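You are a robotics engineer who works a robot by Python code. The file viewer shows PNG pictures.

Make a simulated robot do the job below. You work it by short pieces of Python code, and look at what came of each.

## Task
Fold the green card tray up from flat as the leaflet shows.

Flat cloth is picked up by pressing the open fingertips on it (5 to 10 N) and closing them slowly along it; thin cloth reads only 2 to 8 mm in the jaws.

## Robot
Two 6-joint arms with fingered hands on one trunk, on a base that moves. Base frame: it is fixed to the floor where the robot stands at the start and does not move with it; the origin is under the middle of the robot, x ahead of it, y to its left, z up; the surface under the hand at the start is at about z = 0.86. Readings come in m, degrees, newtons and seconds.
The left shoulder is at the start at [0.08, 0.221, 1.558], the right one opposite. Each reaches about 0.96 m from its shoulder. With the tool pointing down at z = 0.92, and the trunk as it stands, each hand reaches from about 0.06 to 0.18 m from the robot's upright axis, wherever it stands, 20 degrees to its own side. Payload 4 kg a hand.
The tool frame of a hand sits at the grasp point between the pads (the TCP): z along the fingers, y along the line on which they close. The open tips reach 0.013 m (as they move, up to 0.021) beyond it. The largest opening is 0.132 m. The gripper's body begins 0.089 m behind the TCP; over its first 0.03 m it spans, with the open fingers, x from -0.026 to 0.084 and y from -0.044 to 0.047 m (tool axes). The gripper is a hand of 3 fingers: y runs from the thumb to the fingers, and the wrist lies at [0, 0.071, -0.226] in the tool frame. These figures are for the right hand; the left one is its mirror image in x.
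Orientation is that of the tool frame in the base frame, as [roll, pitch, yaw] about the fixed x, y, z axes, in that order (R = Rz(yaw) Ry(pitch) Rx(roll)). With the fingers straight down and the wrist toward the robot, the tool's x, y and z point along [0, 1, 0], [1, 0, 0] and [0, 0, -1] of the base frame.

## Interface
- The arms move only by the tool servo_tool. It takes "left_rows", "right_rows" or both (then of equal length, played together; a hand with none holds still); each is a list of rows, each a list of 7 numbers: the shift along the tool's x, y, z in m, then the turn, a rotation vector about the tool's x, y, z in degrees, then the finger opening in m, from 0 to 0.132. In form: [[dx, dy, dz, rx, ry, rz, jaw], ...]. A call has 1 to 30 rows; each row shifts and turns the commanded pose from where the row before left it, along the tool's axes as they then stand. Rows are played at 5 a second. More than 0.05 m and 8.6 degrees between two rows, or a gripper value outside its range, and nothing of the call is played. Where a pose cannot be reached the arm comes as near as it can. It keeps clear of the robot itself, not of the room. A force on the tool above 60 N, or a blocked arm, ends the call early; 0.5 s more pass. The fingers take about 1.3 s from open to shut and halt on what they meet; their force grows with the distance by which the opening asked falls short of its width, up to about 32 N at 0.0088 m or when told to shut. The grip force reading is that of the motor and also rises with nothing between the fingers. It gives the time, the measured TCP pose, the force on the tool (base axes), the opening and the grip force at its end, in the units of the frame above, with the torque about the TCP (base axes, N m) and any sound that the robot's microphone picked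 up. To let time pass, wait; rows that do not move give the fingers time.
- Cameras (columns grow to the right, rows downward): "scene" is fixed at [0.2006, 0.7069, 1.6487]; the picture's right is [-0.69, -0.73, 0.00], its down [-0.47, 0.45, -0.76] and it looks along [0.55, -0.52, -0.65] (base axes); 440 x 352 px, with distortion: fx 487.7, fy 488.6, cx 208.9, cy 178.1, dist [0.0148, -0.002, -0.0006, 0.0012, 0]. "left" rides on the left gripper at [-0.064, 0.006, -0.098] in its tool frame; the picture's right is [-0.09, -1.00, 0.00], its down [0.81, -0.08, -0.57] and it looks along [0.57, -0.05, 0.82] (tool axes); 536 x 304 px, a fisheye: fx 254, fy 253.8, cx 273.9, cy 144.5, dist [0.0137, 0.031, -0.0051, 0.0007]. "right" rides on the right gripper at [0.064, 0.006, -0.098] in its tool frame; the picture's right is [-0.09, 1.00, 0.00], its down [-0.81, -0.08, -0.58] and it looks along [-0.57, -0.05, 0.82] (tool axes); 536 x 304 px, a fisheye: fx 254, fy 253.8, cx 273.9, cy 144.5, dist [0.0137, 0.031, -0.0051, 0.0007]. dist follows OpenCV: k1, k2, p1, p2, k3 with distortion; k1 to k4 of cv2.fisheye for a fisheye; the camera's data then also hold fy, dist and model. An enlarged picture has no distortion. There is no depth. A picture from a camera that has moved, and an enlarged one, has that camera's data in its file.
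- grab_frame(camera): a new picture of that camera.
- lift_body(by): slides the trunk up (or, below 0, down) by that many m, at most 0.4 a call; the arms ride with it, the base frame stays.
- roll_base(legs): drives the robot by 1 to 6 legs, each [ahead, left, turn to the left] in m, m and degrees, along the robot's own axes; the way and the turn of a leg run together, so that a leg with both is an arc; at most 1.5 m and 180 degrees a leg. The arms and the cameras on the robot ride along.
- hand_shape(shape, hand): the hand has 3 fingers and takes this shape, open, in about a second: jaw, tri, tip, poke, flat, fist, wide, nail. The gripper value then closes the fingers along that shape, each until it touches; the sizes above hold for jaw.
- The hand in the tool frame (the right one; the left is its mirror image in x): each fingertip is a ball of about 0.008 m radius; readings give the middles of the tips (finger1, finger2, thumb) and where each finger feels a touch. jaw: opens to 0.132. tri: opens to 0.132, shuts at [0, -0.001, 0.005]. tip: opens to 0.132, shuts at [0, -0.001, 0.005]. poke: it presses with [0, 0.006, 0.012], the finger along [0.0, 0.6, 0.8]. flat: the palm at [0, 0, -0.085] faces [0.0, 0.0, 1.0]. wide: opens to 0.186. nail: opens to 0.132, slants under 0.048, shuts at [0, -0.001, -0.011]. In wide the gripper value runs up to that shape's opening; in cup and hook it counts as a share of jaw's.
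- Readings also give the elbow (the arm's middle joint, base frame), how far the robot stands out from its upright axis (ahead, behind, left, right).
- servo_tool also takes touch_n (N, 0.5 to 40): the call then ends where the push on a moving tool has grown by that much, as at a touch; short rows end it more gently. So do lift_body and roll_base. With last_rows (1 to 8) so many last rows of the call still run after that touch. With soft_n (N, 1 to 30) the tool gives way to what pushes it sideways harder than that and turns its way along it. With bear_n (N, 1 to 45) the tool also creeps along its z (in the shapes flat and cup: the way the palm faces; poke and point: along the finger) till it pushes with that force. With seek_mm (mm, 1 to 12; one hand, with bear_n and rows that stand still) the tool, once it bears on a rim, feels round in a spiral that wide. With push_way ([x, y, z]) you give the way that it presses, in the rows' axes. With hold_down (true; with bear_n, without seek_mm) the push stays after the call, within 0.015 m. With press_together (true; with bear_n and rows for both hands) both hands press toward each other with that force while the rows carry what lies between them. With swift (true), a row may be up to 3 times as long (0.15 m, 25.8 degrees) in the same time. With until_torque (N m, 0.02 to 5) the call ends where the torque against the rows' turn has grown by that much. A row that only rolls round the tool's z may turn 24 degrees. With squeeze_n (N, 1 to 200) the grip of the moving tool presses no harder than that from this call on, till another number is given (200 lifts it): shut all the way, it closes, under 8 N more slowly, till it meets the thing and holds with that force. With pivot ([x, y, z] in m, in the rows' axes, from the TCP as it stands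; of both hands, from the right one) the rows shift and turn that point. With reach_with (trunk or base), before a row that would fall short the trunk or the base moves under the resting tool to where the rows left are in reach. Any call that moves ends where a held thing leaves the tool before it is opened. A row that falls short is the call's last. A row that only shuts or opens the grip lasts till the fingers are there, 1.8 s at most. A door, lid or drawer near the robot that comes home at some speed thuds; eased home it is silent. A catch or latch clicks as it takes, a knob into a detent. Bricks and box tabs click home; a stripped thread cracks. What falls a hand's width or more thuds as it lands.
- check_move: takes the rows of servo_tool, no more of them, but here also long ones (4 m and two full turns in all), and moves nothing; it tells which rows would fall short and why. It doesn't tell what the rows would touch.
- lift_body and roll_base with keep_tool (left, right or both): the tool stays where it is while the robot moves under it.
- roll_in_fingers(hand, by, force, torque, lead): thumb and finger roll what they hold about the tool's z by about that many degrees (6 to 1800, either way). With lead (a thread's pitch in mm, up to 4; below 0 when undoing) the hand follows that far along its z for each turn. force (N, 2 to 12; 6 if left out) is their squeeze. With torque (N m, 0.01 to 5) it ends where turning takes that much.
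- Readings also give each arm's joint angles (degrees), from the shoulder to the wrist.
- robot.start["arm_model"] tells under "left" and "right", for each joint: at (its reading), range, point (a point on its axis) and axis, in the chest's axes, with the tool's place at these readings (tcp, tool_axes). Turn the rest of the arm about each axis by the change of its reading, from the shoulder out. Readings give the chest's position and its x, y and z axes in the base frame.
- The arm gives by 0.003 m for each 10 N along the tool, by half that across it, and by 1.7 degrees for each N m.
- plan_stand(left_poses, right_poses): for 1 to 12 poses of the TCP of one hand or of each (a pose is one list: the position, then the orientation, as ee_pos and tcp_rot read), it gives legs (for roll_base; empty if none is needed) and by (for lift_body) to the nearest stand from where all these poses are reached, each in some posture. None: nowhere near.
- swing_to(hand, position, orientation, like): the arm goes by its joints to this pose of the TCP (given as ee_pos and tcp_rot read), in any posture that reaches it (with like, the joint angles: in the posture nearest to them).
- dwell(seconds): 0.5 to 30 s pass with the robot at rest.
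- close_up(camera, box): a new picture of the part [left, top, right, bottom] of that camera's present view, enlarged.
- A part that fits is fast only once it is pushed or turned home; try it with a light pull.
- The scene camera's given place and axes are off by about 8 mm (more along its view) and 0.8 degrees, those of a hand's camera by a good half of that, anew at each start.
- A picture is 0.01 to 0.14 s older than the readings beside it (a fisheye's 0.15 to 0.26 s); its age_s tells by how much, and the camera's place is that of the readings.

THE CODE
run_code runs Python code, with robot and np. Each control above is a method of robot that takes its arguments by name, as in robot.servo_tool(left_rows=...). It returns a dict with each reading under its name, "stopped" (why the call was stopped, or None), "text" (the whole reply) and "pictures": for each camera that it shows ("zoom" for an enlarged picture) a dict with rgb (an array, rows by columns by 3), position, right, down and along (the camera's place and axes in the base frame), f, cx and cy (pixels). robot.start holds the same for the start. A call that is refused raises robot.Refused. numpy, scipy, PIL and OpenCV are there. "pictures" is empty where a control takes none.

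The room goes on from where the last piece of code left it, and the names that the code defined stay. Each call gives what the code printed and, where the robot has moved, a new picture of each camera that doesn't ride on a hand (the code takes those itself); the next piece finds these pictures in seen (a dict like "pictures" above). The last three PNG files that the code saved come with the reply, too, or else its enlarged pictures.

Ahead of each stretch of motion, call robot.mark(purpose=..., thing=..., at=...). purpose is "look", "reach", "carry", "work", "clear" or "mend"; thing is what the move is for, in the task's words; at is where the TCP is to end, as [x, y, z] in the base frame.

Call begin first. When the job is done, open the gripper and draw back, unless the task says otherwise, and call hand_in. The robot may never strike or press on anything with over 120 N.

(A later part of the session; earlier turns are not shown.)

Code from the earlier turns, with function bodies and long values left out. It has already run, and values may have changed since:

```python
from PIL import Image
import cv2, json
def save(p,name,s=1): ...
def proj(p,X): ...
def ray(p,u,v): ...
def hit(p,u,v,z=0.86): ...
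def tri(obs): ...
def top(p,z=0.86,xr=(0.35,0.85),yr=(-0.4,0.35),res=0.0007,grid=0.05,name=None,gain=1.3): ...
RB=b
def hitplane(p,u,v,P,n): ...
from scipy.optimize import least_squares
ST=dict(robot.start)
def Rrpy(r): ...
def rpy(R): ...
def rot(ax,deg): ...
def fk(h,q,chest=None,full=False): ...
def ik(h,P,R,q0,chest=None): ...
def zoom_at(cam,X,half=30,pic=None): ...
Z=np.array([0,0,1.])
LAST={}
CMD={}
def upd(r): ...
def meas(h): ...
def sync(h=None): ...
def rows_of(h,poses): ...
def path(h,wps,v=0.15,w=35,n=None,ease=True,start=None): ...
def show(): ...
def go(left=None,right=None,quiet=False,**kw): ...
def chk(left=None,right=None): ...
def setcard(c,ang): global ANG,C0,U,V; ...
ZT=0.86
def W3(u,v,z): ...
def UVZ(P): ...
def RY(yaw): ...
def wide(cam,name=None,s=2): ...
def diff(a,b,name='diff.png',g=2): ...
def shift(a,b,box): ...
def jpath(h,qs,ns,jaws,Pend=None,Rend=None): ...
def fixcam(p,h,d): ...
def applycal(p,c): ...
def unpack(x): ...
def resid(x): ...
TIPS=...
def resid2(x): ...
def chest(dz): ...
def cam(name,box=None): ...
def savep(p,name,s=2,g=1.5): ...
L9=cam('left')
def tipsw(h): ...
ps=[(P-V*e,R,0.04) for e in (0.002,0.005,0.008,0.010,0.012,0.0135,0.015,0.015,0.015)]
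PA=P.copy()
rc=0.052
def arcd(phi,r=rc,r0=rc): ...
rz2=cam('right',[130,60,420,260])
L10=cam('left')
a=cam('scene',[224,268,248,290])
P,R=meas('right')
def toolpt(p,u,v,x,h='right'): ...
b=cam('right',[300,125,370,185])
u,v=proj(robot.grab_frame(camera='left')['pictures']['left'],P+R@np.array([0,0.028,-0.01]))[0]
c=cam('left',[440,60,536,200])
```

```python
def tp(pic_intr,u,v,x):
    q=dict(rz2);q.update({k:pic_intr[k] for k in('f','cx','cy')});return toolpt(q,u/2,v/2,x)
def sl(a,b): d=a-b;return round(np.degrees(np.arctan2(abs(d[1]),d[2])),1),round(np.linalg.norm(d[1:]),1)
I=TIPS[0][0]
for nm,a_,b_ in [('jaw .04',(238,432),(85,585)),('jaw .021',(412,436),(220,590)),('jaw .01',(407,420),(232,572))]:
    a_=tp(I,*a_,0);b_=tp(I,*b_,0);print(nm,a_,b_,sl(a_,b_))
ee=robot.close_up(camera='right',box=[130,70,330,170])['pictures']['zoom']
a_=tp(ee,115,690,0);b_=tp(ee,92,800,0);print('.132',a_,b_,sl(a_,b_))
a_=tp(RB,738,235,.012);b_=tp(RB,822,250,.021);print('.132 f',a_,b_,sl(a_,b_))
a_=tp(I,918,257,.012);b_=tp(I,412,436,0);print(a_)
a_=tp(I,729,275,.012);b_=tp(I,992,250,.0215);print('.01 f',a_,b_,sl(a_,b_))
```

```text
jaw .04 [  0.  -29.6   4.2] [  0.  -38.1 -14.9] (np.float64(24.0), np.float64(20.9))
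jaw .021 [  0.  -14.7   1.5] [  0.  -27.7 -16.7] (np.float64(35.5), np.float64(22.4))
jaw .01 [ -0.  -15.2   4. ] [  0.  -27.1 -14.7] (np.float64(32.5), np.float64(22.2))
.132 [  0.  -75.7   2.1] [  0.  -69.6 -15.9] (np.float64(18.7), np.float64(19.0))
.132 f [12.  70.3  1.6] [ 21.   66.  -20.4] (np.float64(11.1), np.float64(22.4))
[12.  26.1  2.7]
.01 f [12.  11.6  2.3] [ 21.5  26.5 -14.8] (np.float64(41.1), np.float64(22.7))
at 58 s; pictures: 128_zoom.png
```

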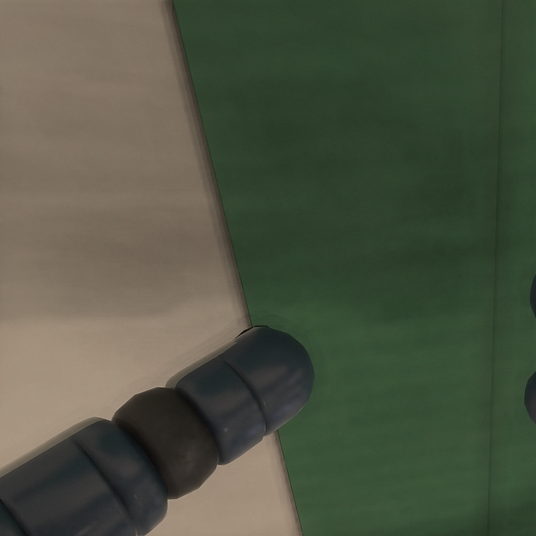

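```python
HL,HW,HH=0.104,0.0695,0.0555
ZC_=0.0018
A={'far':0,'near':0,'eFL':0,'eFR':0,'eNL':0,'eNR':0,'oL':0,'oR':0,'iL':0,'iR':0}
def panels(A):
    out={}
    F=lambda pts:np.array([W3(*p) for p in pts])
    out['floor']=F([(HL,HW,ZC_),(-HL,HW,ZC_),(-HL,-HW,ZC_),(HL,-HW,ZC_)])
    for su in(1,-1):
        for sv in(1,-1): out['slot%d%d'%(su,sv)]=F([(su*0.1016,sv*0.0217,ZC_),(su*0.1016,sv*0.0508,ZC_)])
    for nm,sv in(('far',1),('near',-1)):
        a=np.radians(A[nm]);h=np.array([0,sv*np.cos(a),np.sin(a)]);n=np.array([0,-sv*np.sin(a),np.cos(a)]);o=np.array([0,sv*HW,ZC_]);ex=np.array([1.,0,0])
        out[nm]=F([o+ex*HL,o+ex*HL+h*HH,o-ex*HL+h*HH,o-ex*HL])
        for s,su in(('L',1),('R',-1)):
            k='e'+nm[0].upper()+s;b=np.radians(A[k]);e=ex*su*np.cos(b)+n*np.sin(b);oo=o+ex*su*HL
            out[k]=F([oo+e*x+h*y for x,y in[(0,0.001),(0.059,0.001),(0.064,0.005),(0.064,0.038),(0.039,0.0515),(0,0.0545)]])
    for s,su in(('L',1),('R',-1)):
        a=np.radians(A['o'+s]);h=np.array([su*np.cos(a),0,np.sin(a)]);o=np.array([su*HL,0,ZC_]);ey=np.array([0,1.,0]);t=o+h*0.0593
        out['o'+s]=F([o+ey*0.069,t+ey*0.069,t-ey*0.069,o-ey*0.069])
        a+=np.radians(A['i'+s]);h=np.array([su*np.cos(a),0,np.sin(a)]);e=t+h*0.0597
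        out['i'+s]=F([t+ey*0.0664,e+ey*0.063,e-ey*0.063,t-ey*0.0664])
    return out
def overlay(p,name,s=2,g=1.5,AA=None,extra=None):
    im=np.clip(np.asarray(p['rgb'])*g,0,255).astype(np.uint8);im=cv2.resize(im,None,fx=s,fy=s,interpolation=cv2.INTER_CUBIC)
    for k,poly in panels(AA or A).items():
        for i in range(len(poly)):
            X=np.linspace(poly[i],poly[(i+1)%len(poly)],14);ok=(X-p['position'])@p['along']>0.01
            for u,v in (proj(p,X)[ok]+0.5)*s-0.5:
                if abs(u)<5000 and abs(v)<5000: cv2.circle(im,(int(round(u)),int(round(v))),1,(255,255,0),-1)
    if name: Image.fromarray(im).save(name)
    return im
sync('right')
RF=rot(U,5)@RY(180)
T=W3(-0.03,0.102,0.025)
robot.mark(purpose='mend',thing='far long wall of the green card tray',at=list(T))
r=go(right=path('right',[(T,RF,0.056)],n=4));print(ST['right_fingertips'],tipsw('right'))
rz2=cam('right',[130,60,420,260]);overlay(rz2,'rz.png')
R10=cam('right');overlay(R10,'r.png')
```

```text
left [0.6001 0.199  0.8728] [179.4   0.2 169.5] F [-2.2, 1.8, 11.4] M [-0.63, 0.14, -0.23] w 0.1303 g 0.1 q [4.8, 24.1, 0.0, 70.2, 38.7, -102.8, 80.7] err [-0.5 -1.1 -2.1]
right [0.6845 0.0346 0.8853] [ 1.747e+02 -1.000e-01 -1.020e+02] F [0.1, -0.6, -0.2] M [-0.01, 0.01, -0.02] w 0.0557 g 0.1 q [-25.6, 41.7, 0.0, 43.3, -24.2, -58.6, -134.4] err [-1.2 -0.7  0.3]
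t 59.1 stopped None {'left_still pressing with': 12, 'left_touch': [[-0.0113, 0.0746, 0.0117], [0.012, 0.0741, 0.0124], [-0.0001, -0.0758, 0.0101]], "right joints allow a turn about the tool's z of": [20.0, -20.0]} chest [0.0022, 0.0017, 1.4406]
[[0.0122, 0.0362, -0.0056], [-0.012, 0.0357, -0.0059], [-0.0004, -0.0369, -0.0078]] [array([-0.0431,  0.0655,  0.0342]), array([-0.0189,  0.066 ,  0.0345]), array([-0.0307,  0.1385,  0.0297])]
at 59 s; pictures: scene, rz.png, r.png
```

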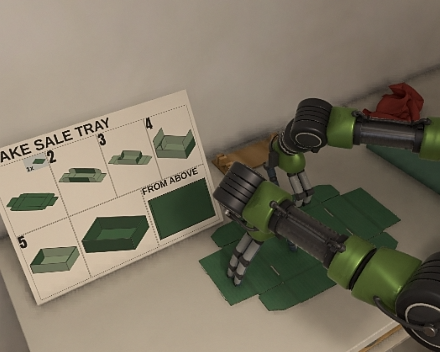

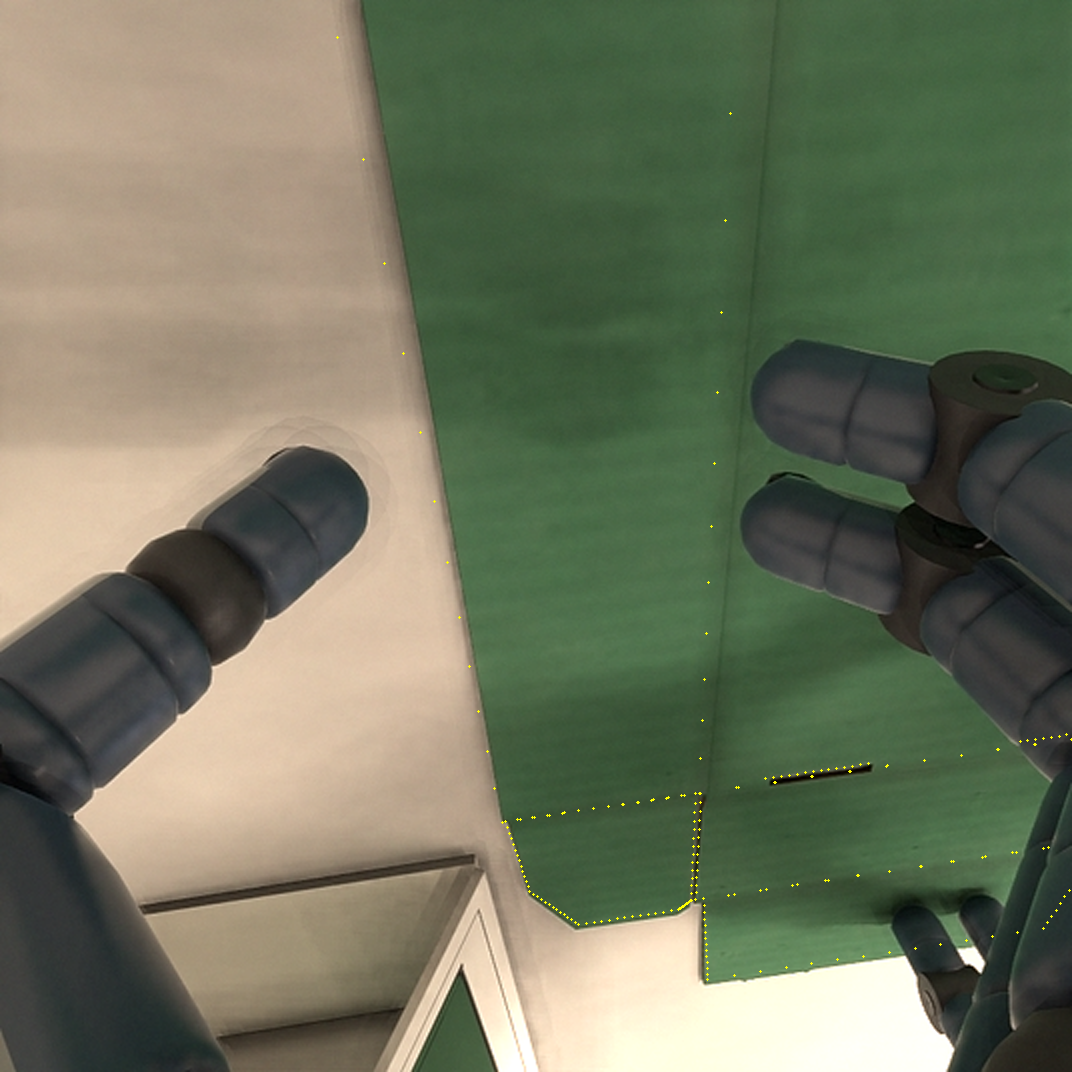

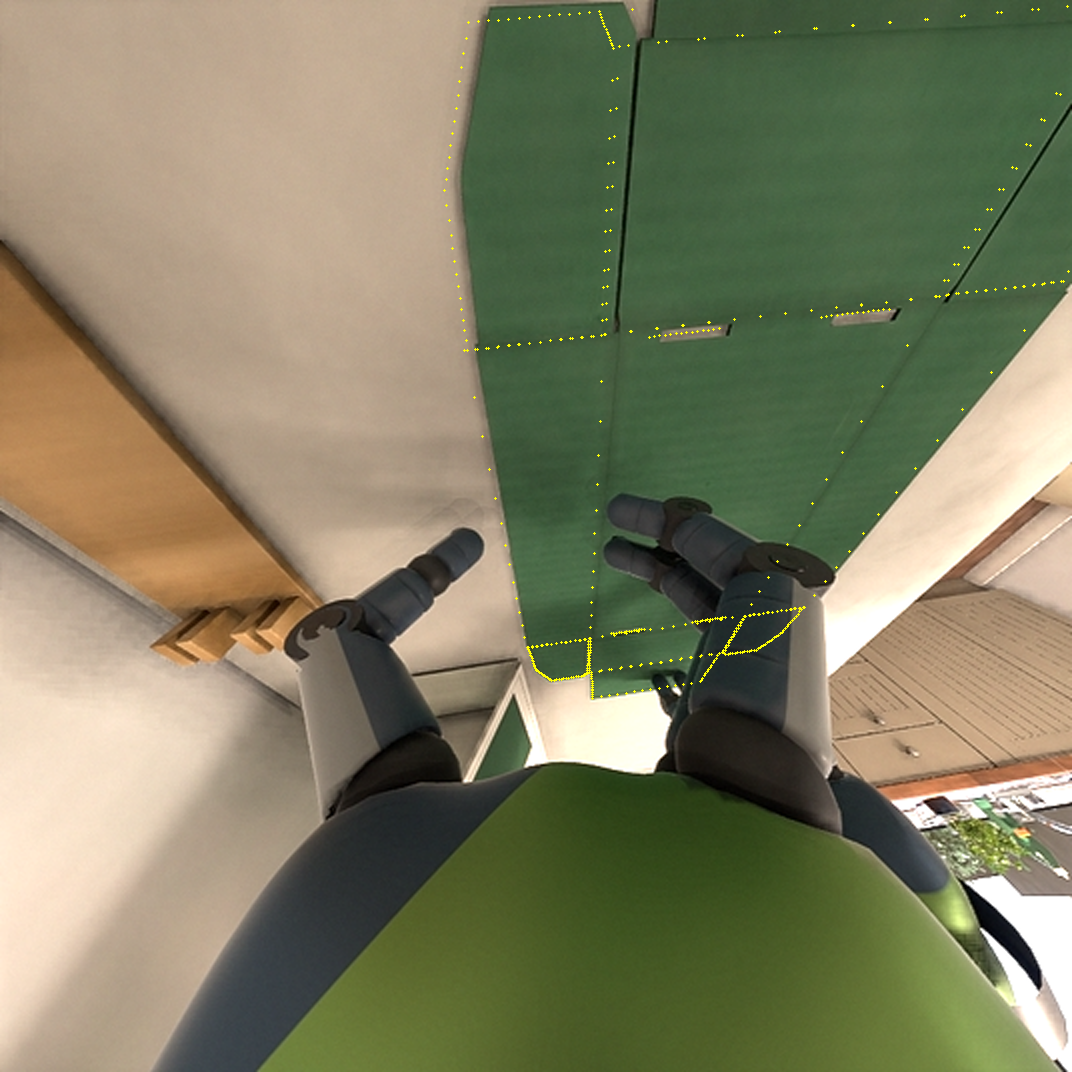

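```python
def fitfloor(obs):
    X=np.array([hit(p,(u+0.5)/s-0.5,(v+0.5)/s-0.5,ZT+ZC_)[:2] for p,u,v,s,_ in obs]);Y=np.array([o[4] for o in obs])
    def f(x):
        v=np.array([np.cos(x[2]),np.sin(x[2])]);u=np.array([-v[1],v[0]]);return (x[:2]+Y[:,:1]*u+Y[:,1:]*v-X).ravel()*1000
    s=least_squares(f,[C0[0],C0[1],np.radians(ANG)]);setcard(s.x[:2],np.degrees(s.x[2]));print('card',C0.round(4),round(ANG,2),s.fun.round(1))
fitfloor([(R10,617,331,2,(-HL,HW)),(R10,946,301,2,(-HL,-HW)),(rz2,703,795,2,(HL,HW)),(rz2,772,782,2,(0.1016,0.0508)),(rz2,871,768,2,(0.1016,0.0217))])
a_=toolpt(rz2,310/2,505/2,0);b_=toolpt(rz2,197/2,597/2,0);print(a_,b_,sl(a_,b_))
a_=toolpt(rz2,812/2,400/2,.012);b_=toolpt(rz2,1005/2,378/2,.0215);print(a_,b_,sl(a_,b_))
print(tipsw('right'),tipsw('left'))
b=cam('right',[150,120,240,200]);savep(b,'b.png',2,2.0)
```

```text
card [0.5889 0.0884 0.    ] -12.88 [ 0.2  1.3  0.9  1.  -0.6 -0.4  0.1 -1.2 -0.6 -0.7]
[  0.  -37.7  -8.9] [  0.  -48.5 -27.1] (np.float64(30.7), np.float64(21.2))
[ 12.   33.8 -10.5] [ 21.5  49.5 -24.8] (np.float64(47.7), np.float64(21.2))
[array([-0.0439,  0.0698,  0.0342]), array([-0.0197,  0.07  ,  0.0345]), array([-0.0301,  0.1426,  0.0297])] [array([ 0.1854, -0.0049,  0.008 ]), array([ 0.1843, -0.0286,  0.0087]), array([ 0.0361, -0.011 ,  0.0075])]
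at 59 s; pictures: b.png
```

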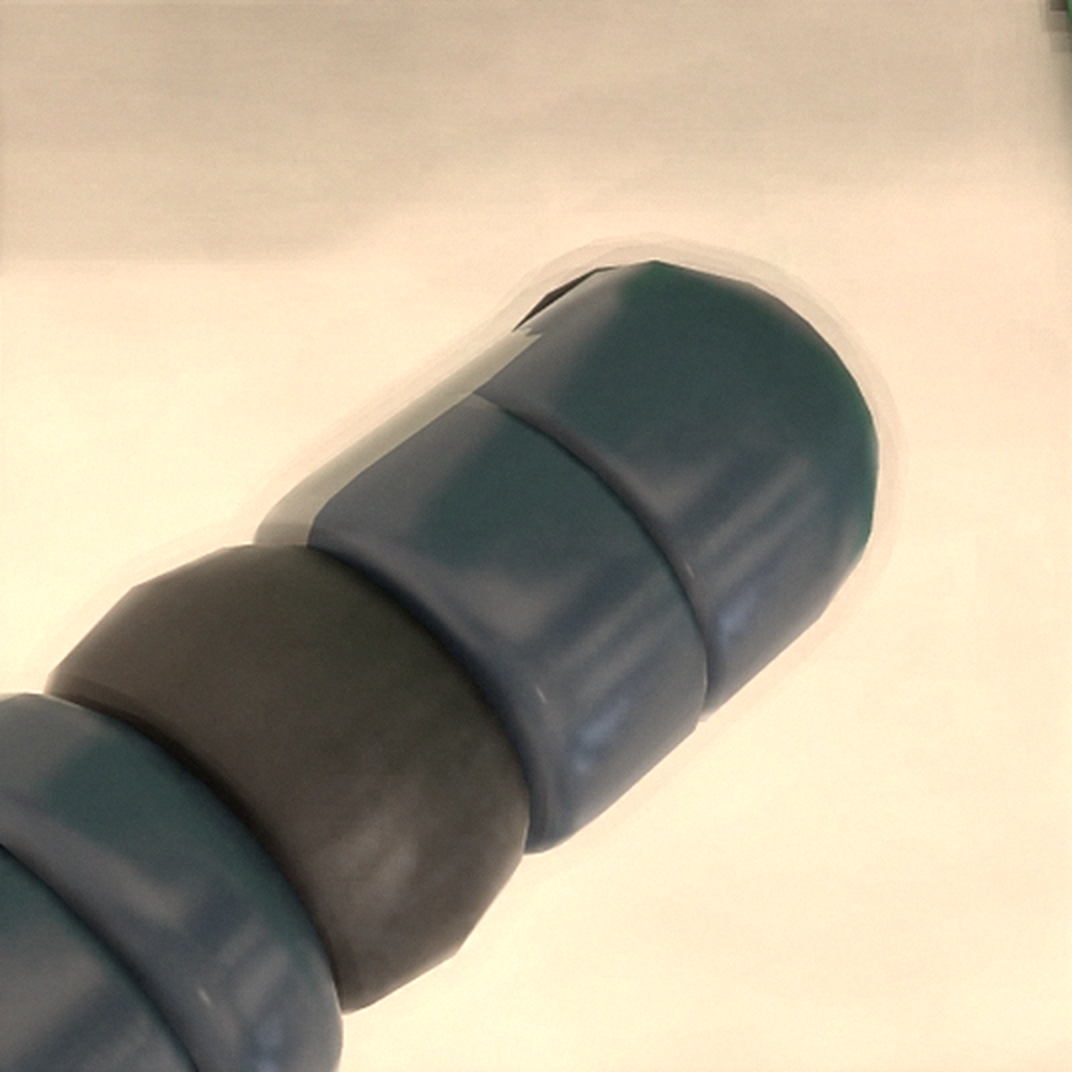

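```python
sync('left');P,R=CMD['left']
robot.mark(purpose='work',thing='green card tray, hold its floor down',at=list(P))
r=go(left=[(P,R,0.132)]*3,bear_n=25,hold_down=True,quiet=True)
RF=rot(U,4)@RY(180);JW=0.066
def at_tip(X,R,tip): return X-R@np.array(tip)
tipT=(0,-0.042,-0.005)
T=at_tip(W3(-0.025,0.131,0.016),RF,tipT)
robot.mark(purpose='mend',thing='far long wall of the green card tray',at=list(T-Z*0.006))
ps=path('right',[(T,RF,JW)],n=3)+[(T-Z*d,RF,JW) for d in(0.002,0.004,0.006,0.008,0.010,0.012)]
r=go(right=ps,touch_n=2.0);print(ST['right_fingertips'],tipsw('right'))
sync('right');P,R=CMD['right'];v0=tipsw('right')[2][1]
dv=v0-0.1215
ps=[(P-V*dv*e,R,JW) for e in (0.2,0.5,0.8,1.0,1.0)]
r=go(right=ps,bear_n=3,push_way=[float(t) for t in R.T@(-Z)]);print(ST['right_fingertips'],tipsw('right'))
rz2=cam('right',[130,60,420,260]);overlay(rz2,'rz.png')
```

```text
left [0.6006 0.199  0.8726] [1.796e+02 1.000e-01 1.694e+02] F [-5.9, 2.9, 24.8] M [-0.82, 0.23, -0.22] w 0.1314 g 0.0 q [4.9, 24.5, 0.0, 69.1, 39.0, -102.6, 80.2] err [ 0.2 -0.2 -0.2]
right [0.6689 0.044  0.8722] [ 175.7    0.  -103.2] F [0.3, 0.3, 0.7] M [-0.02, -0.01, 0.04] w 0.0661 g 0.1 q [-27.3, 39.0, 0.0, 45.8, -26.3, -58.8, -131.1] err [0. 0. 0.]
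t 61.9 stopped stopped in row 7 (right hand): the force on the tool changed by as much as was asked; the commanded pose now lies on the row's line, as far along as the tool got {'left_still pressing with': 25, 'left_touch': [[-0.0119, 0.0745, 0.0109], [0.0121, 0.0746, 0.0109], [-0.0002, -0.0758, 0.01]], 'right_touch': [None, None, [-0.0002, -0.0447, 0.0101]], "right joints allow a turn about the tool's z of": [30.0, -30.0], 'stopped in row 7 (right hand)': "the force on the tool changed by as much as was asked; the commanded pose now lies on the row's line, as far along as the tool got"} chest [0.0, 0.0007, 1.4384]
[[0.0115, 0.0416, 0.0011], [-0.012, 0.0417, 0.001], [0.0004, -0.0422, 0.0003]] [array([-0.0367,  0.0462,  0.0142]), array([-0.0132,  0.0463,  0.0143]), array([-0.0261,  0.1299,  0.0087])]
left [0.6007 0.1991 0.8728] [179.5   0.2 169.4] F [-5.3, 2.9, 24.2] M [-0.71, 0.21, -0.24] w 0.1318 g 0.0 q [4.9, 24.5, 0.0, 69.2, 38.9, -102.5, 80.2] err [ 0.3 -0.1  0. ]
right [0.6611 0.0453 0.8735] [ 176.     0.  -103.1] F [1.6, 0.1, 3.5] M [-0.06, -0.16, 0.04] w 0.0661 g 0.0 q [-27.8, 37.4, 0.0, 48.6, -26.4, -60.0, -131.1] err [0. 0. 0.]
t 63.0 stopped None {'left_still pressing with': 25, 'left_touch': [[-0.0112, 0.0735, 0.0103], [0.0122, 0.0742, 0.011], [-0.0007, -0.0749, 0.0105]], 'right_touch': [None, None, [-0.0001, -0.0438, 0.009]], "right joints allow a turn about the tool's z of": [30.0, -30.0]} chest [-0.0002, 0.0007, 1.4385]
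[[0.0115, 0.0416, 0.0011], [-0.012, 0.0417, 0.001], [0.0001, -0.043, 0.0007]] [array([-0.0373,  0.0384,  0.0153]), array([-0.0138,  0.0384,  0.0154]), array([-0.0262,  0.1228,  0.0098])]
at 63 s; pictures: scene, rz.png
```

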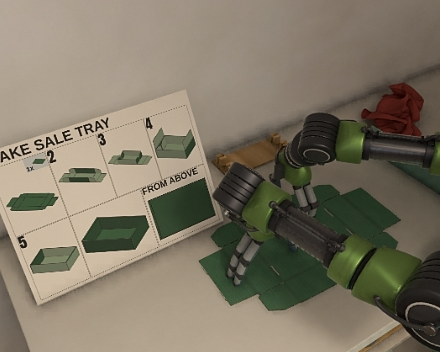

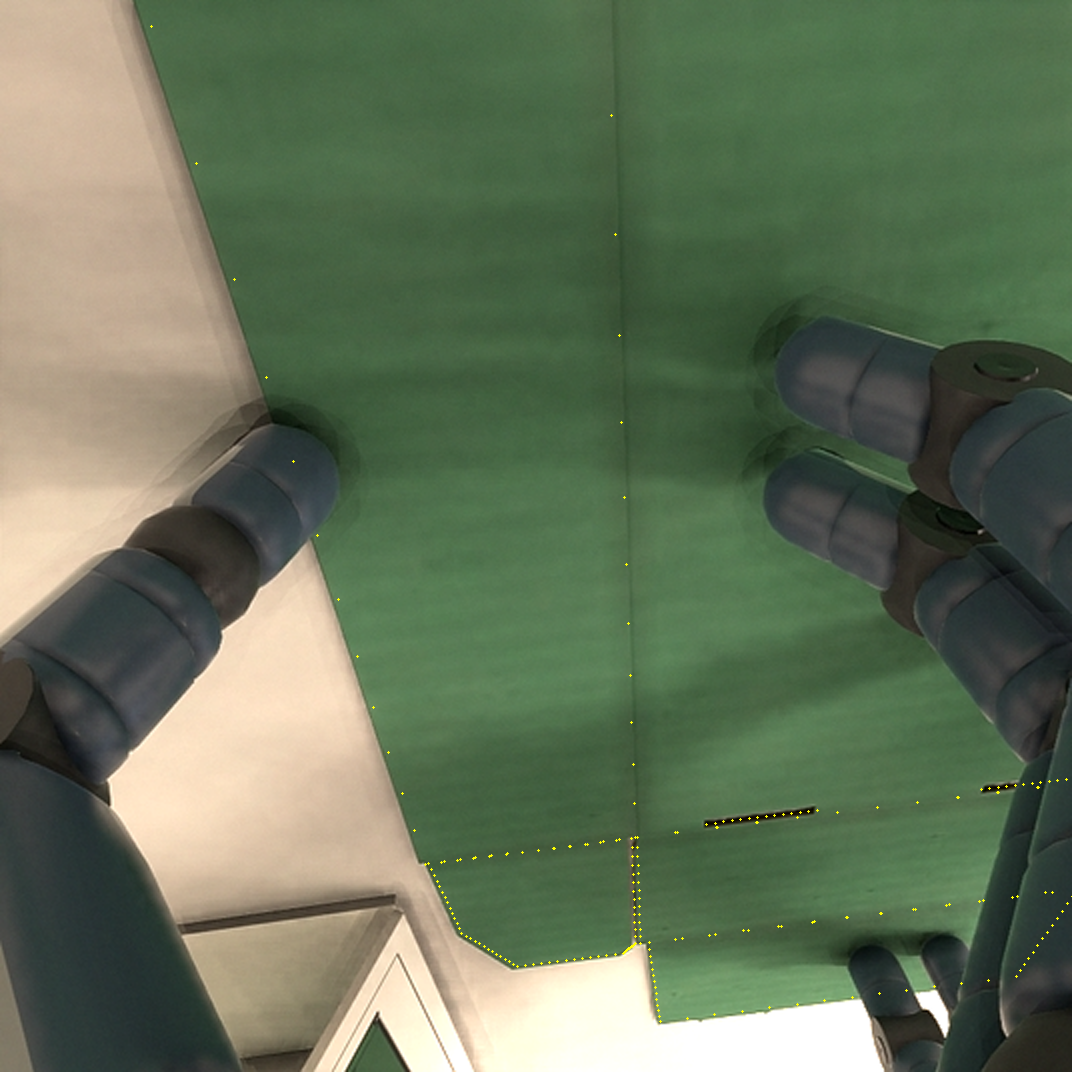

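```python
sync('right');P,R=CMD['right']
robot.mark(purpose='work',thing='far long wall of the green card tray',at=list(P+arcd(110)))
pw=[float(t) for t in R.T@(-V)]
r=go(right=[(P,R,JW)]*4,bear_n=7,push_way=pw);print(tipsw('right'))
if tipsw('right')[2][1]>0.117:
    P,R=CMD['right']
    r=go(right=[(P+Z*d,R,JW) for d in (0.001,0.002,0.0035,0.005,0.006,0.006,0.006)],bear_n=7,push_way=pw);print(tipsw('right'))
rz2=cam('right',[130,60,420,260]);overlay(rz2,'rz.png')
```

```text
left [0.6008 0.1989 0.8728] [179.6   0.2 169.4] F [-5.5, 3.0, 25.2] M [-0.94, 0.24, -0.28] w 0.1317 g 0.0 q [4.9, 24.5, 0.0, 69.3, 39.0, -102.6, 80.2] err [ 0.4 -0.3  0. ]
right [0.6596 0.0449 0.8735] [ 176.     0.  -103.1] F [5.8, -1.1, 1.6] M [-0.07, -0.12, 0.05] w 0.0654 g 0.1 q [-27.9, 36.9, 0.0, 49.5, -26.3, -60.3, -131.2] err [0. 0. 0.]
t 64.4 stopped None {'left_mean force': [-5.44, 2.65, 24.69], 'left_still pressing with': 25, 'left_touch': [[-0.0113, 0.074, 0.0119], [0.0122, 0.0741, 0.0111], [0.0003, -0.0755, 0.0097]], 'right_mean force': [3.29, -0.11, 2.08], 'right_touch': [None, None, [0.0008, -0.0472, 0.0086]], "right joints allow a turn about the tool's z of": [40.0, -30.0]} chest [0.0006, 0.0006, 1.4385]
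[array([-0.038 ,  0.037 ,  0.0153]), array([-0.0145,  0.037 ,  0.0154]), array([-0.0271,  0.1236,  0.0106])]
left [0.6009 0.1989 0.8727] [1.794e+02 1.000e-01 1.692e+02] F [-5.9, 2.8, 25.5] M [-0.81, 0.19, -0.37] w 0.1322 g 0.0 q [4.9, 24.4, 0.0, 69.5, 38.9, -102.8, 80.1] err [ 0.5 -0.3 -0.1]
right [0.6616 0.0443 0.8783] [ 1.760e+02  1.000e-01 -1.031e+02] F [9.2, -2.0, -0.2] M [0.0, -0.09, 0.03] w 0.0662 g 0.0 q [-27.8, 36.7, 0.0, 50.8, -26.1, -61.3, -131.8] err [0. 0. 0.]
t 66.3 stopped None {'left_mean force': [-6.37, 2.59, 24.84], 'left_still pressing with': 25, 'left_touch': [[-0.0121, 0.0731, 0.011], [0.0117, 0.0742, 0.0111], [0.0001, -0.0759, 0.01]], 'right_mean force': [8.75, -1.12, -0.21], 'right_touch': [None, None, [-0.0005, -0.0447, 0.0098]], "right joints allow a turn about the tool's z of": [40.0, -30.0]} chest [0.0016, 0.0004, 1.4409]
[array([-0.0381,  0.0391,  0.0201]), array([-0.0146,  0.0391,  0.0202]), array([-0.027 ,  0.1228,  0.0142])]
at 66 s; pictures: scene, rz.png
```

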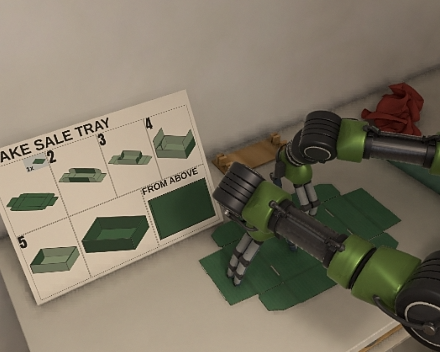

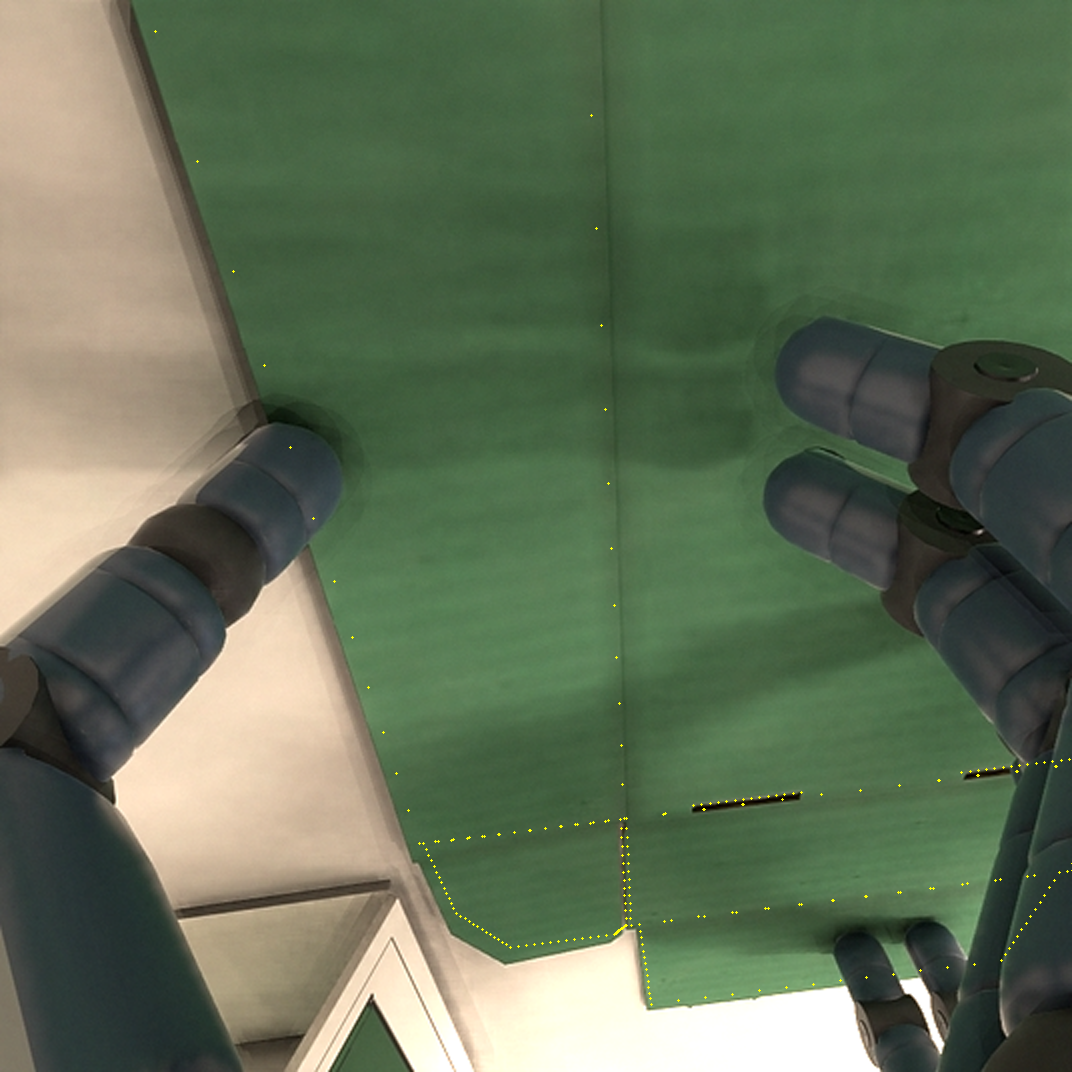

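```python
sync('right');P,R=CMD['right'];r0=0.0555
def arcp(phi,r=r0,sv=1): return sv*V*r*np.cos(np.radians(phi))+Z*r*np.sin(np.radians(phi))
ps=[(P+arcp(f)-arcp(5),R,JW) for f in (7,11,16,21,26,31,36,39,40,40)]
r=go(right=ps,bear_n=6,push_way=pw);print(tipsw('right'))
A['far']=40
rz2=cam('right',[130,60,420,260]);overlay(rz2,'rz.png')
L10=cam('left');overlay(L10,'l.png',g=1.8);
```

```text
left [0.6003 0.1985 0.8733] [179.5   0.2 169.2] F [-4.5, 1.6, 25.6] M [-0.76, 0.25, -0.32] w 0.1319 g 0.0 q [4.9, 24.6, 0.0, 69.1, 38.9, -102.6, 80.1] err [-0.1 -0.7  0.5]
right [0.6445 0.0494 0.9108] [ 1.759e+02  1.000e-01 -1.031e+02] F [-0.1, 0.3, -0.2] M [0.02, 0.03, -0.02] w 0.0658 g 0.0 q [-28.7, 34.0, 0.0, 60.5, -24.8, -68.2, -134.3] err [0. 0. 0.]
t 68.6 stopped None {'left_still pressing with': 25, 'left_touch': [[-0.0108, 0.0743, 0.0117], [0.0118, 0.0745, 0.0114], [0.0004, -0.0746, 0.0106]], "right joints allow a turn about the tool's z of": [60.0, -30.0]} chest [0.0008, 0.0008, 1.441]
[array([-0.037 ,  0.0213,  0.0527]), array([-0.0135,  0.0213,  0.0528]), array([-0.0257,  0.1045,  0.0471])]
at 69 s; pictures: scene, rz.png, l.png
```

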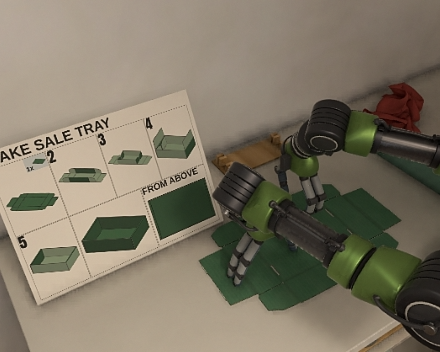

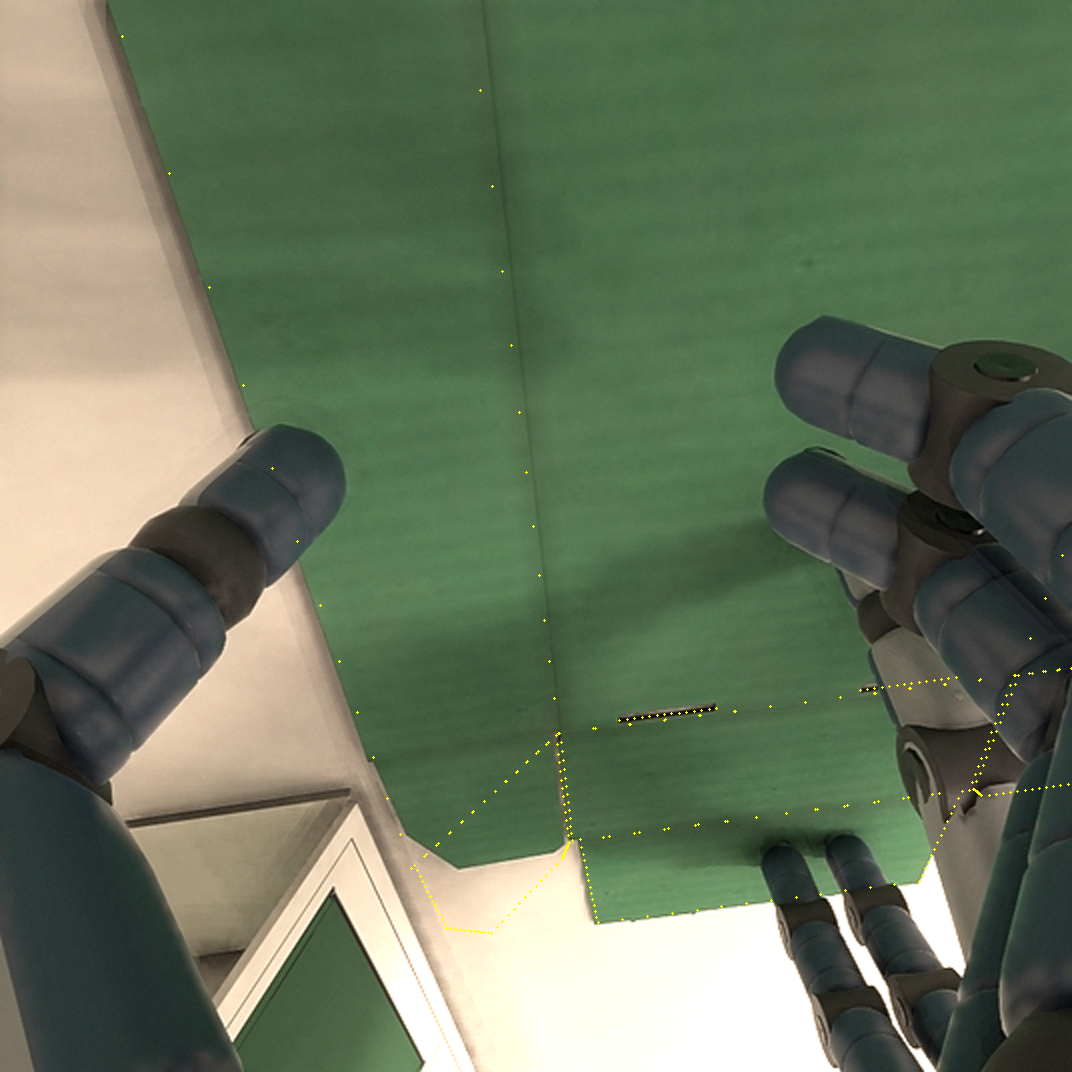

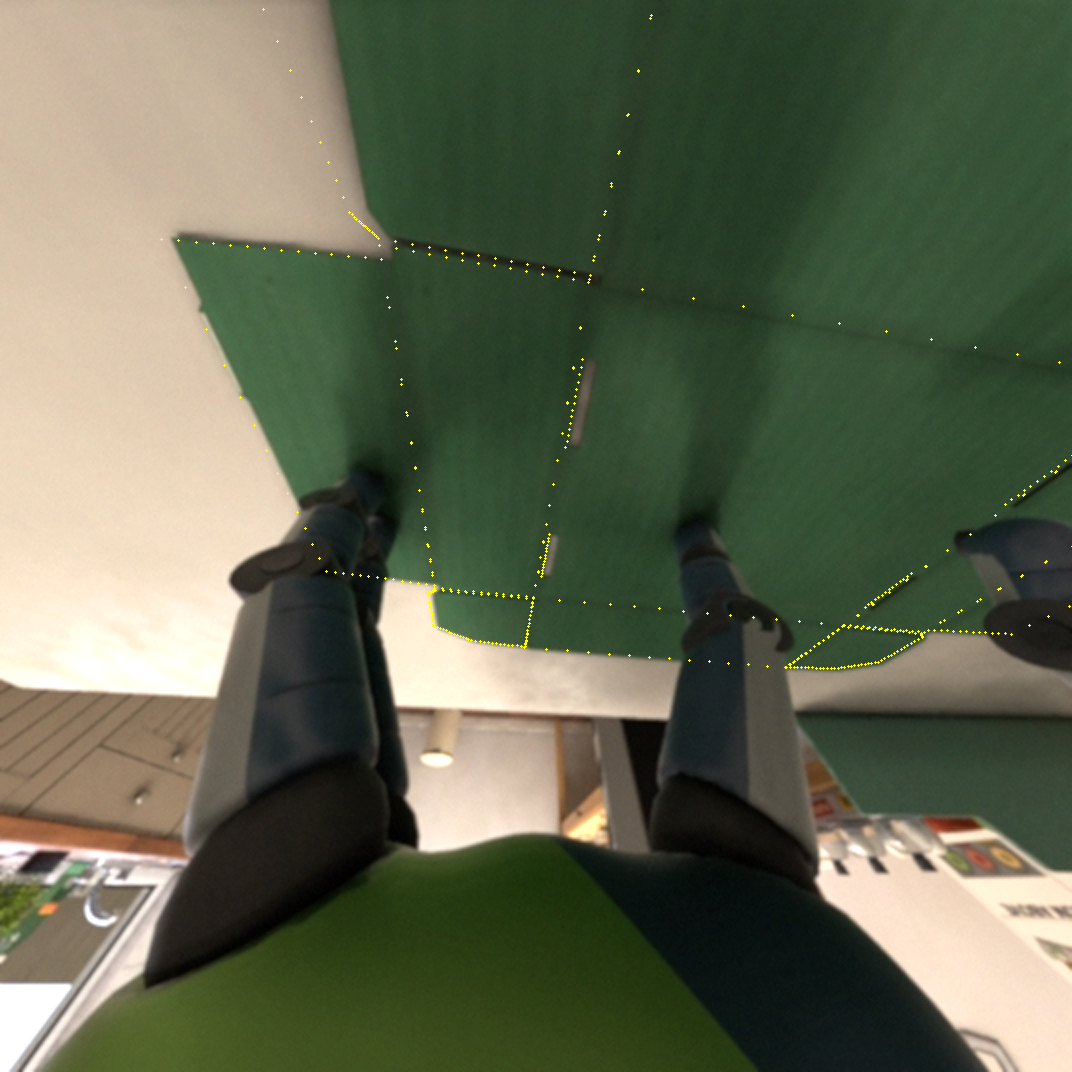

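```python
print(LAST['text'])
P,R=meas('right')
R11=cam('right')
z1=cam('right',[225,150,325,240])
A['far']=0
overlay(z1,'a.png');overlay(R11,'r.png')
sz=cam('scene',[195,195,275,259]);overlay(sz,'sz.png',2.5)
```

```text
time_s: 68.6
left_ee_pos: [0.6003, 0.1985, 0.8733]
left_tcp_rot: [179.5, 0.2, 169.2]
left_contact_force: [-4.5, 1.6, 25.6]
left_still pressing with: 25
left_moment: [-0.76, 0.25, -0.32]
left_width: 0.1319
left_finger_force: 0.0
left_shape: jaw
left_fingertips: [[-0.0119, 0.0746, 0.0056], [0.0123, 0.0732, 0.0063], [0.0003, -0.0758, 0.0042]]
left_touch: [[-0.0108, 0.0743, 0.0117], [0.0118, 0.0745, 0.0114], [0.0004, -0.0746, 0.0106]]
left_joint angles: [4.9, 24.6, 0.0, 69.1, 38.9, -102.6, 80.1]
left_elbow: [0.2689, 0.2385, 1.1164]
right_ee_pos: [0.6445, 0.0494, 0.9108]
right_tcp_rot: [175.9, 0.1, -103.1]
right_contact_force: [-0.1, 0.3, -0.2]
right_moment: [0.02, 0.03, -0.02]
right_width: 0.0658
right_finger_force: 0.0
right_shape: nail
right_fingertips: [[0.0115, 0.0416, 0.0011], [-0.012, 0.0417, 0.001], [-0.0001, -0.0418, 0.0007]]
right_joint angles: [-28.7, 34.0, 0.0, 60.5, -24.8, -68.2, -134.3]
right_elbow: [0.2915, -0.1048, 1.1506]
right joints allow a turn about the tool's z of: [60.0, -30.0]
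trunk travel left (down, up): [-0.693, 0.147]
robot x, y, heading: [-0.001, 0.0042, 0.1]
stands out: [0.728, 0.29, 0.323, 0.318]
chest position: [0.0008, 0.0008, 1.441]
chest axes: [[1.0, -0.0001, -0.0001], [0.0001, 1.0, -0.0003], [0.0001, 0.0003, 1.0]]
at 69 s; pictures: a.png, r.png, sz.png
```

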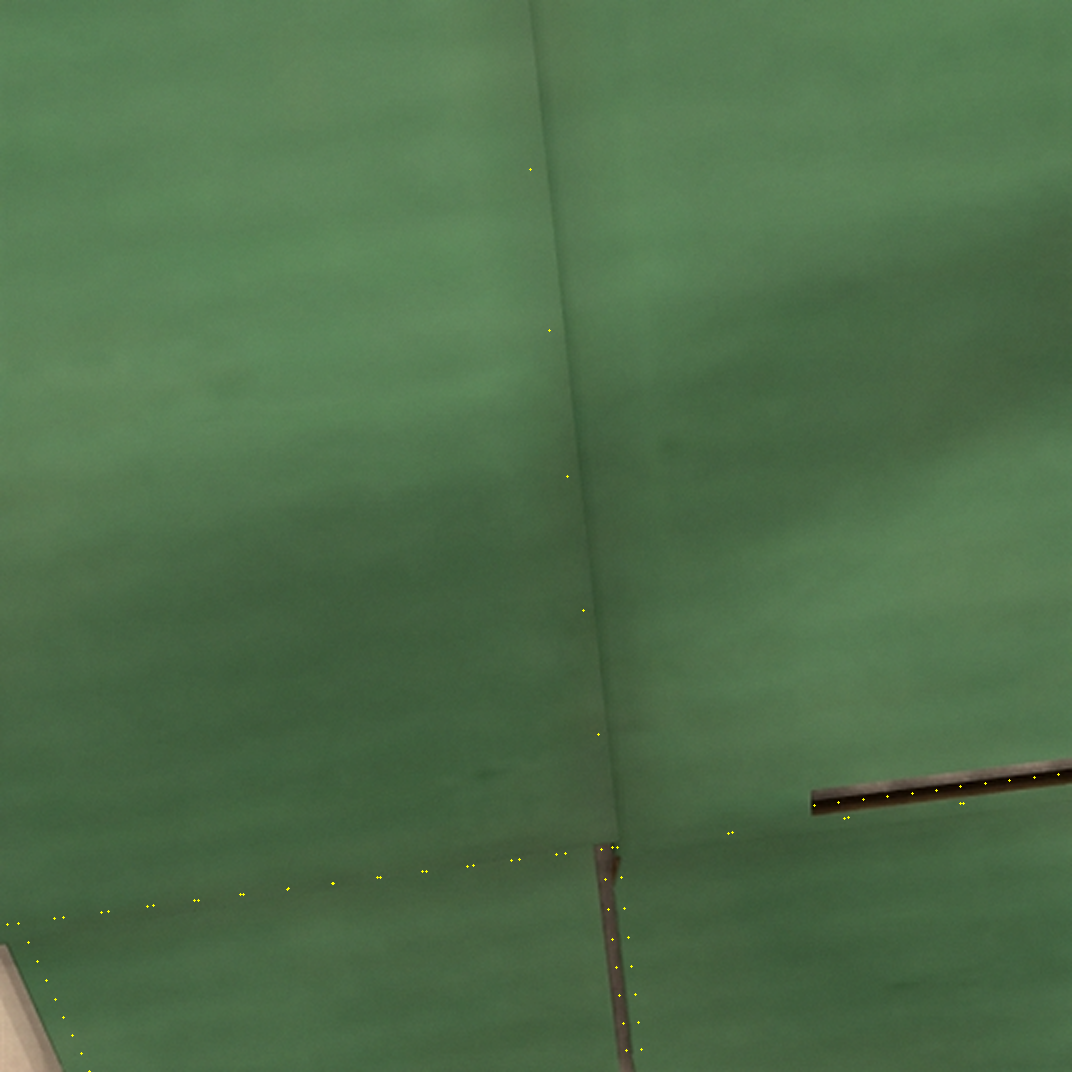

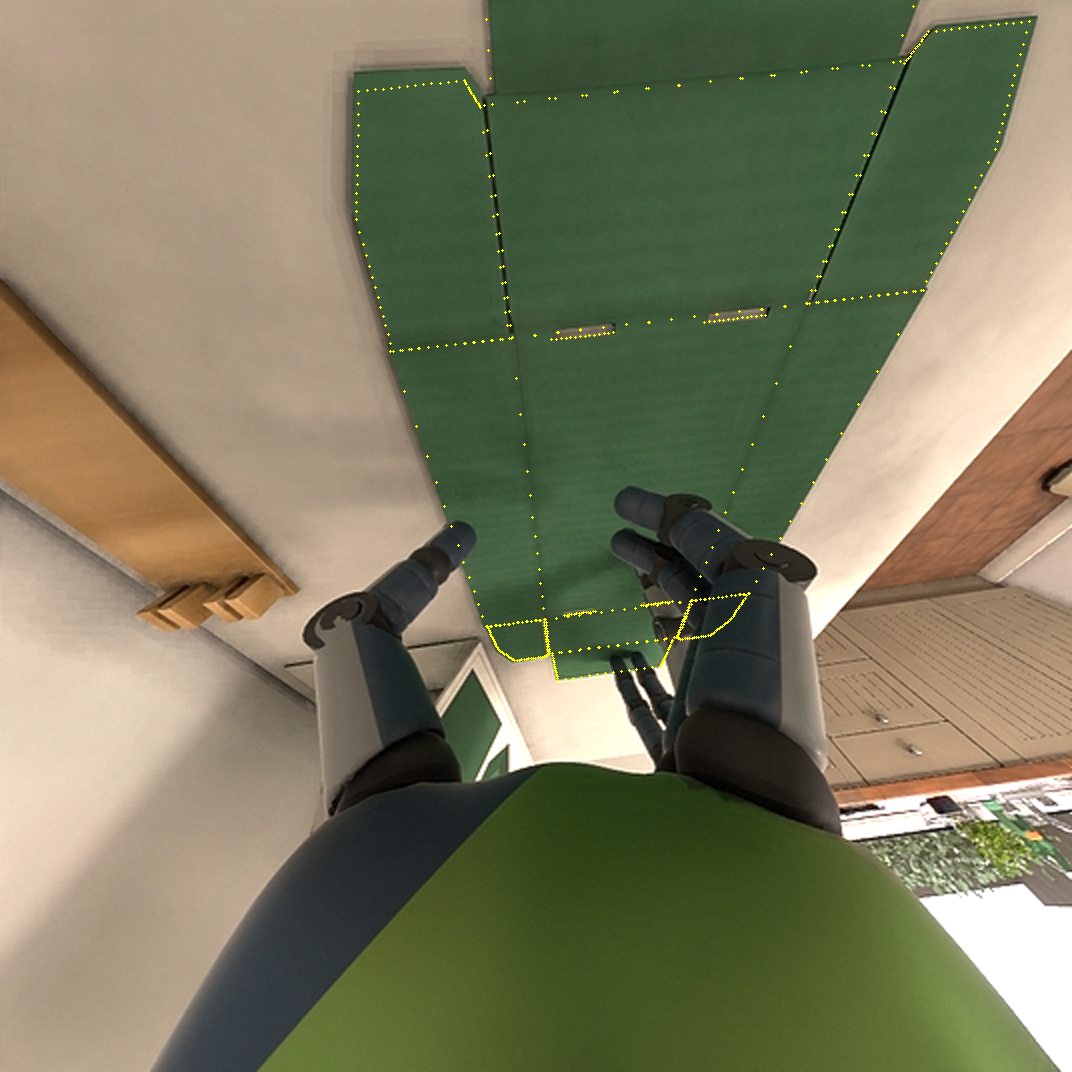

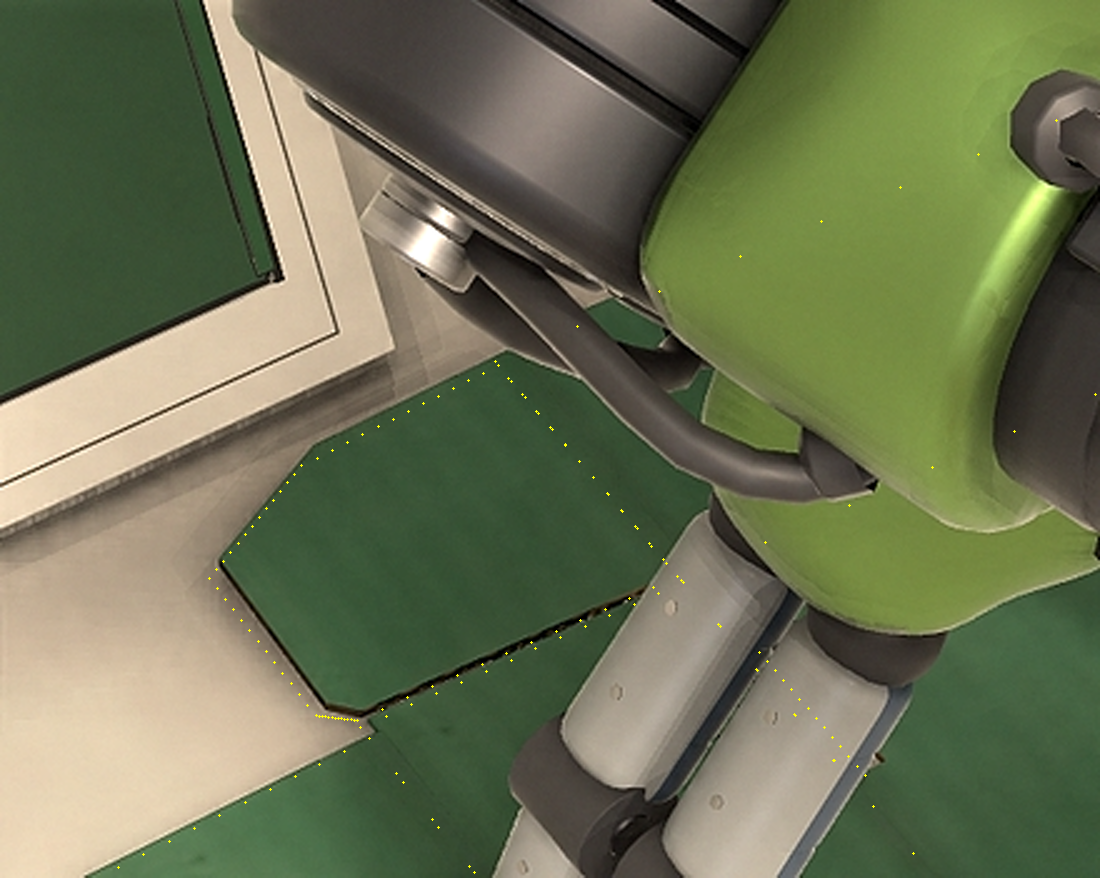

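```python
sync('left');P,R=CMD['left']
robot.mark(purpose='work',thing='green card tray, hold its floor down',at=list(P))
r=go(left=[(P,R,0.132)]*2,bear_n=30,hold_down=True,quiet=True)
sync('right');RF=rot(U,4)@RY(180);tipT=(0,-0.042,0.0005)
T=at_tip(W3(-0.014,0.134,0.014),RF,tipT)
robot.mark(purpose='mend',thing='far long wall of the green card tray',at=list(T-Z*0.005))
r=go(right=path('right',[(T+Z*0.012+V*0.002,RF,JW),(T,RF,JW)],n=5),quiet=True)
P,R=CMD['right']
r=go(right=[(P,R,JW)]*2+[(P-V*e,R,JW) for e in (0.001,0.004,0.008,0.011,0.0125)],bear_n=4,push_way=[float(t) for t in R.T@(-Z)]);print(tipsw('right'))
P,R=CMD['right'];pw=[float(t) for t in R.T@(-V)]
robot.mark(purpose='work',thing='far long wall of the green card tray',at=list(P+arcd(110)))
ps=[(P,R,JW)]*4+[(P+arcp(f)-arcp(0),R,JW) for f in (1,2,3,4.5,6,7.5,9,10.5,12,13.5,15,16.5,18,19.5,21,21,21)]
r=go(right=ps,bear_n=10,push_way=pw);print(tipsw('right'))
A['far']=20
rz2=cam('right',[130,60,420,260]);overlay(rz2,'rz.png');
```

```text
left [0.6005 0.1986 0.8728] [179.5   0.3 169.3] F [-5.2, 2.0, 30.9] M [-0.77, 0.23, -0.33] w 0.1307 g 0.0 q [4.9, 24.6, 0.0, 68.9, 38.9, -102.4, 79.9] err [ 0.2 -0.1 -0.2]
right [0.6663 0.0563 0.8732] [ 176.7   -0.4 -102.6] F [1.3, -0.5, 4.7] M [-0.03, -0.2, 0.03] w 0.0661 g 0.0 q [-28.7, 39.9, 0.0, 43.9, -27.9, -58.0, -129.2] err [0. 0. 0.]
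t 73.6 stopped None {'left_still pressing with': 30, 'left_touch': [[-0.0105, 0.0739, 0.011], [0.0121, 0.0754, 0.0109], [0.0002, -0.0755, 0.0101]], 'right_touch': [None, None, [-0.0008, -0.0444, 0.0102]], "right joints allow a turn about the tool's z of": [30.0, -30.0]} chest [-0.0005, -0.0002, 1.4409]
[array([-0.0257,  0.0411,  0.0146]), array([-0.0022,  0.0409,  0.0145]), array([-0.0136,  0.1258,  0.0108])]
left [0.6005 0.1985 0.8729] [179.7   0.2 169.1] F [-7.0, 2.1, 29.2] M [-0.8, 0.22, -0.4] w 0.1313 g 0.0 q [4.9, 24.5, 0.0, 69.3, 39.0, -102.7, 80.0] err [ 0.2 -0.2 -0.1]
right [0.6598 0.0578 0.8921] [ 176.9   -0.2 -102.7] F [10.6, -3.6, 2.9] M [-0.06, -0.18, -0.04] w 0.0657 g 0.0 q [-29.2, 37.4, 0.0, 51.8, -27.0, -62.8, -131.3] err [0. 0. 0.]
t 78.2 stopped None {'left_mean force': [-6.05, 2.8, 28.94], 'left_still pressing with': 30, 'left_touch': [[-0.011, 0.0748, 0.0113], [0.0124, 0.0763, 0.0103], [-0.0002, -0.0752, 0.0097]], 'right_mean force': [11.37, -3.67, 1.15], 'right_touch': [None, None, [-0.0031, -0.0441, 0.0103]], "right joints allow a turn about the tool's z of": [40.0, -30.0]} chest [0.0024, 0.0003, 1.4399]
[array([-0.0256,  0.0344,  0.0333]), array([-0.0021,  0.0342,  0.0333]), array([-0.0134,  0.1168,  0.0292])]
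at 78 s; pictures: scene, rz.png
```

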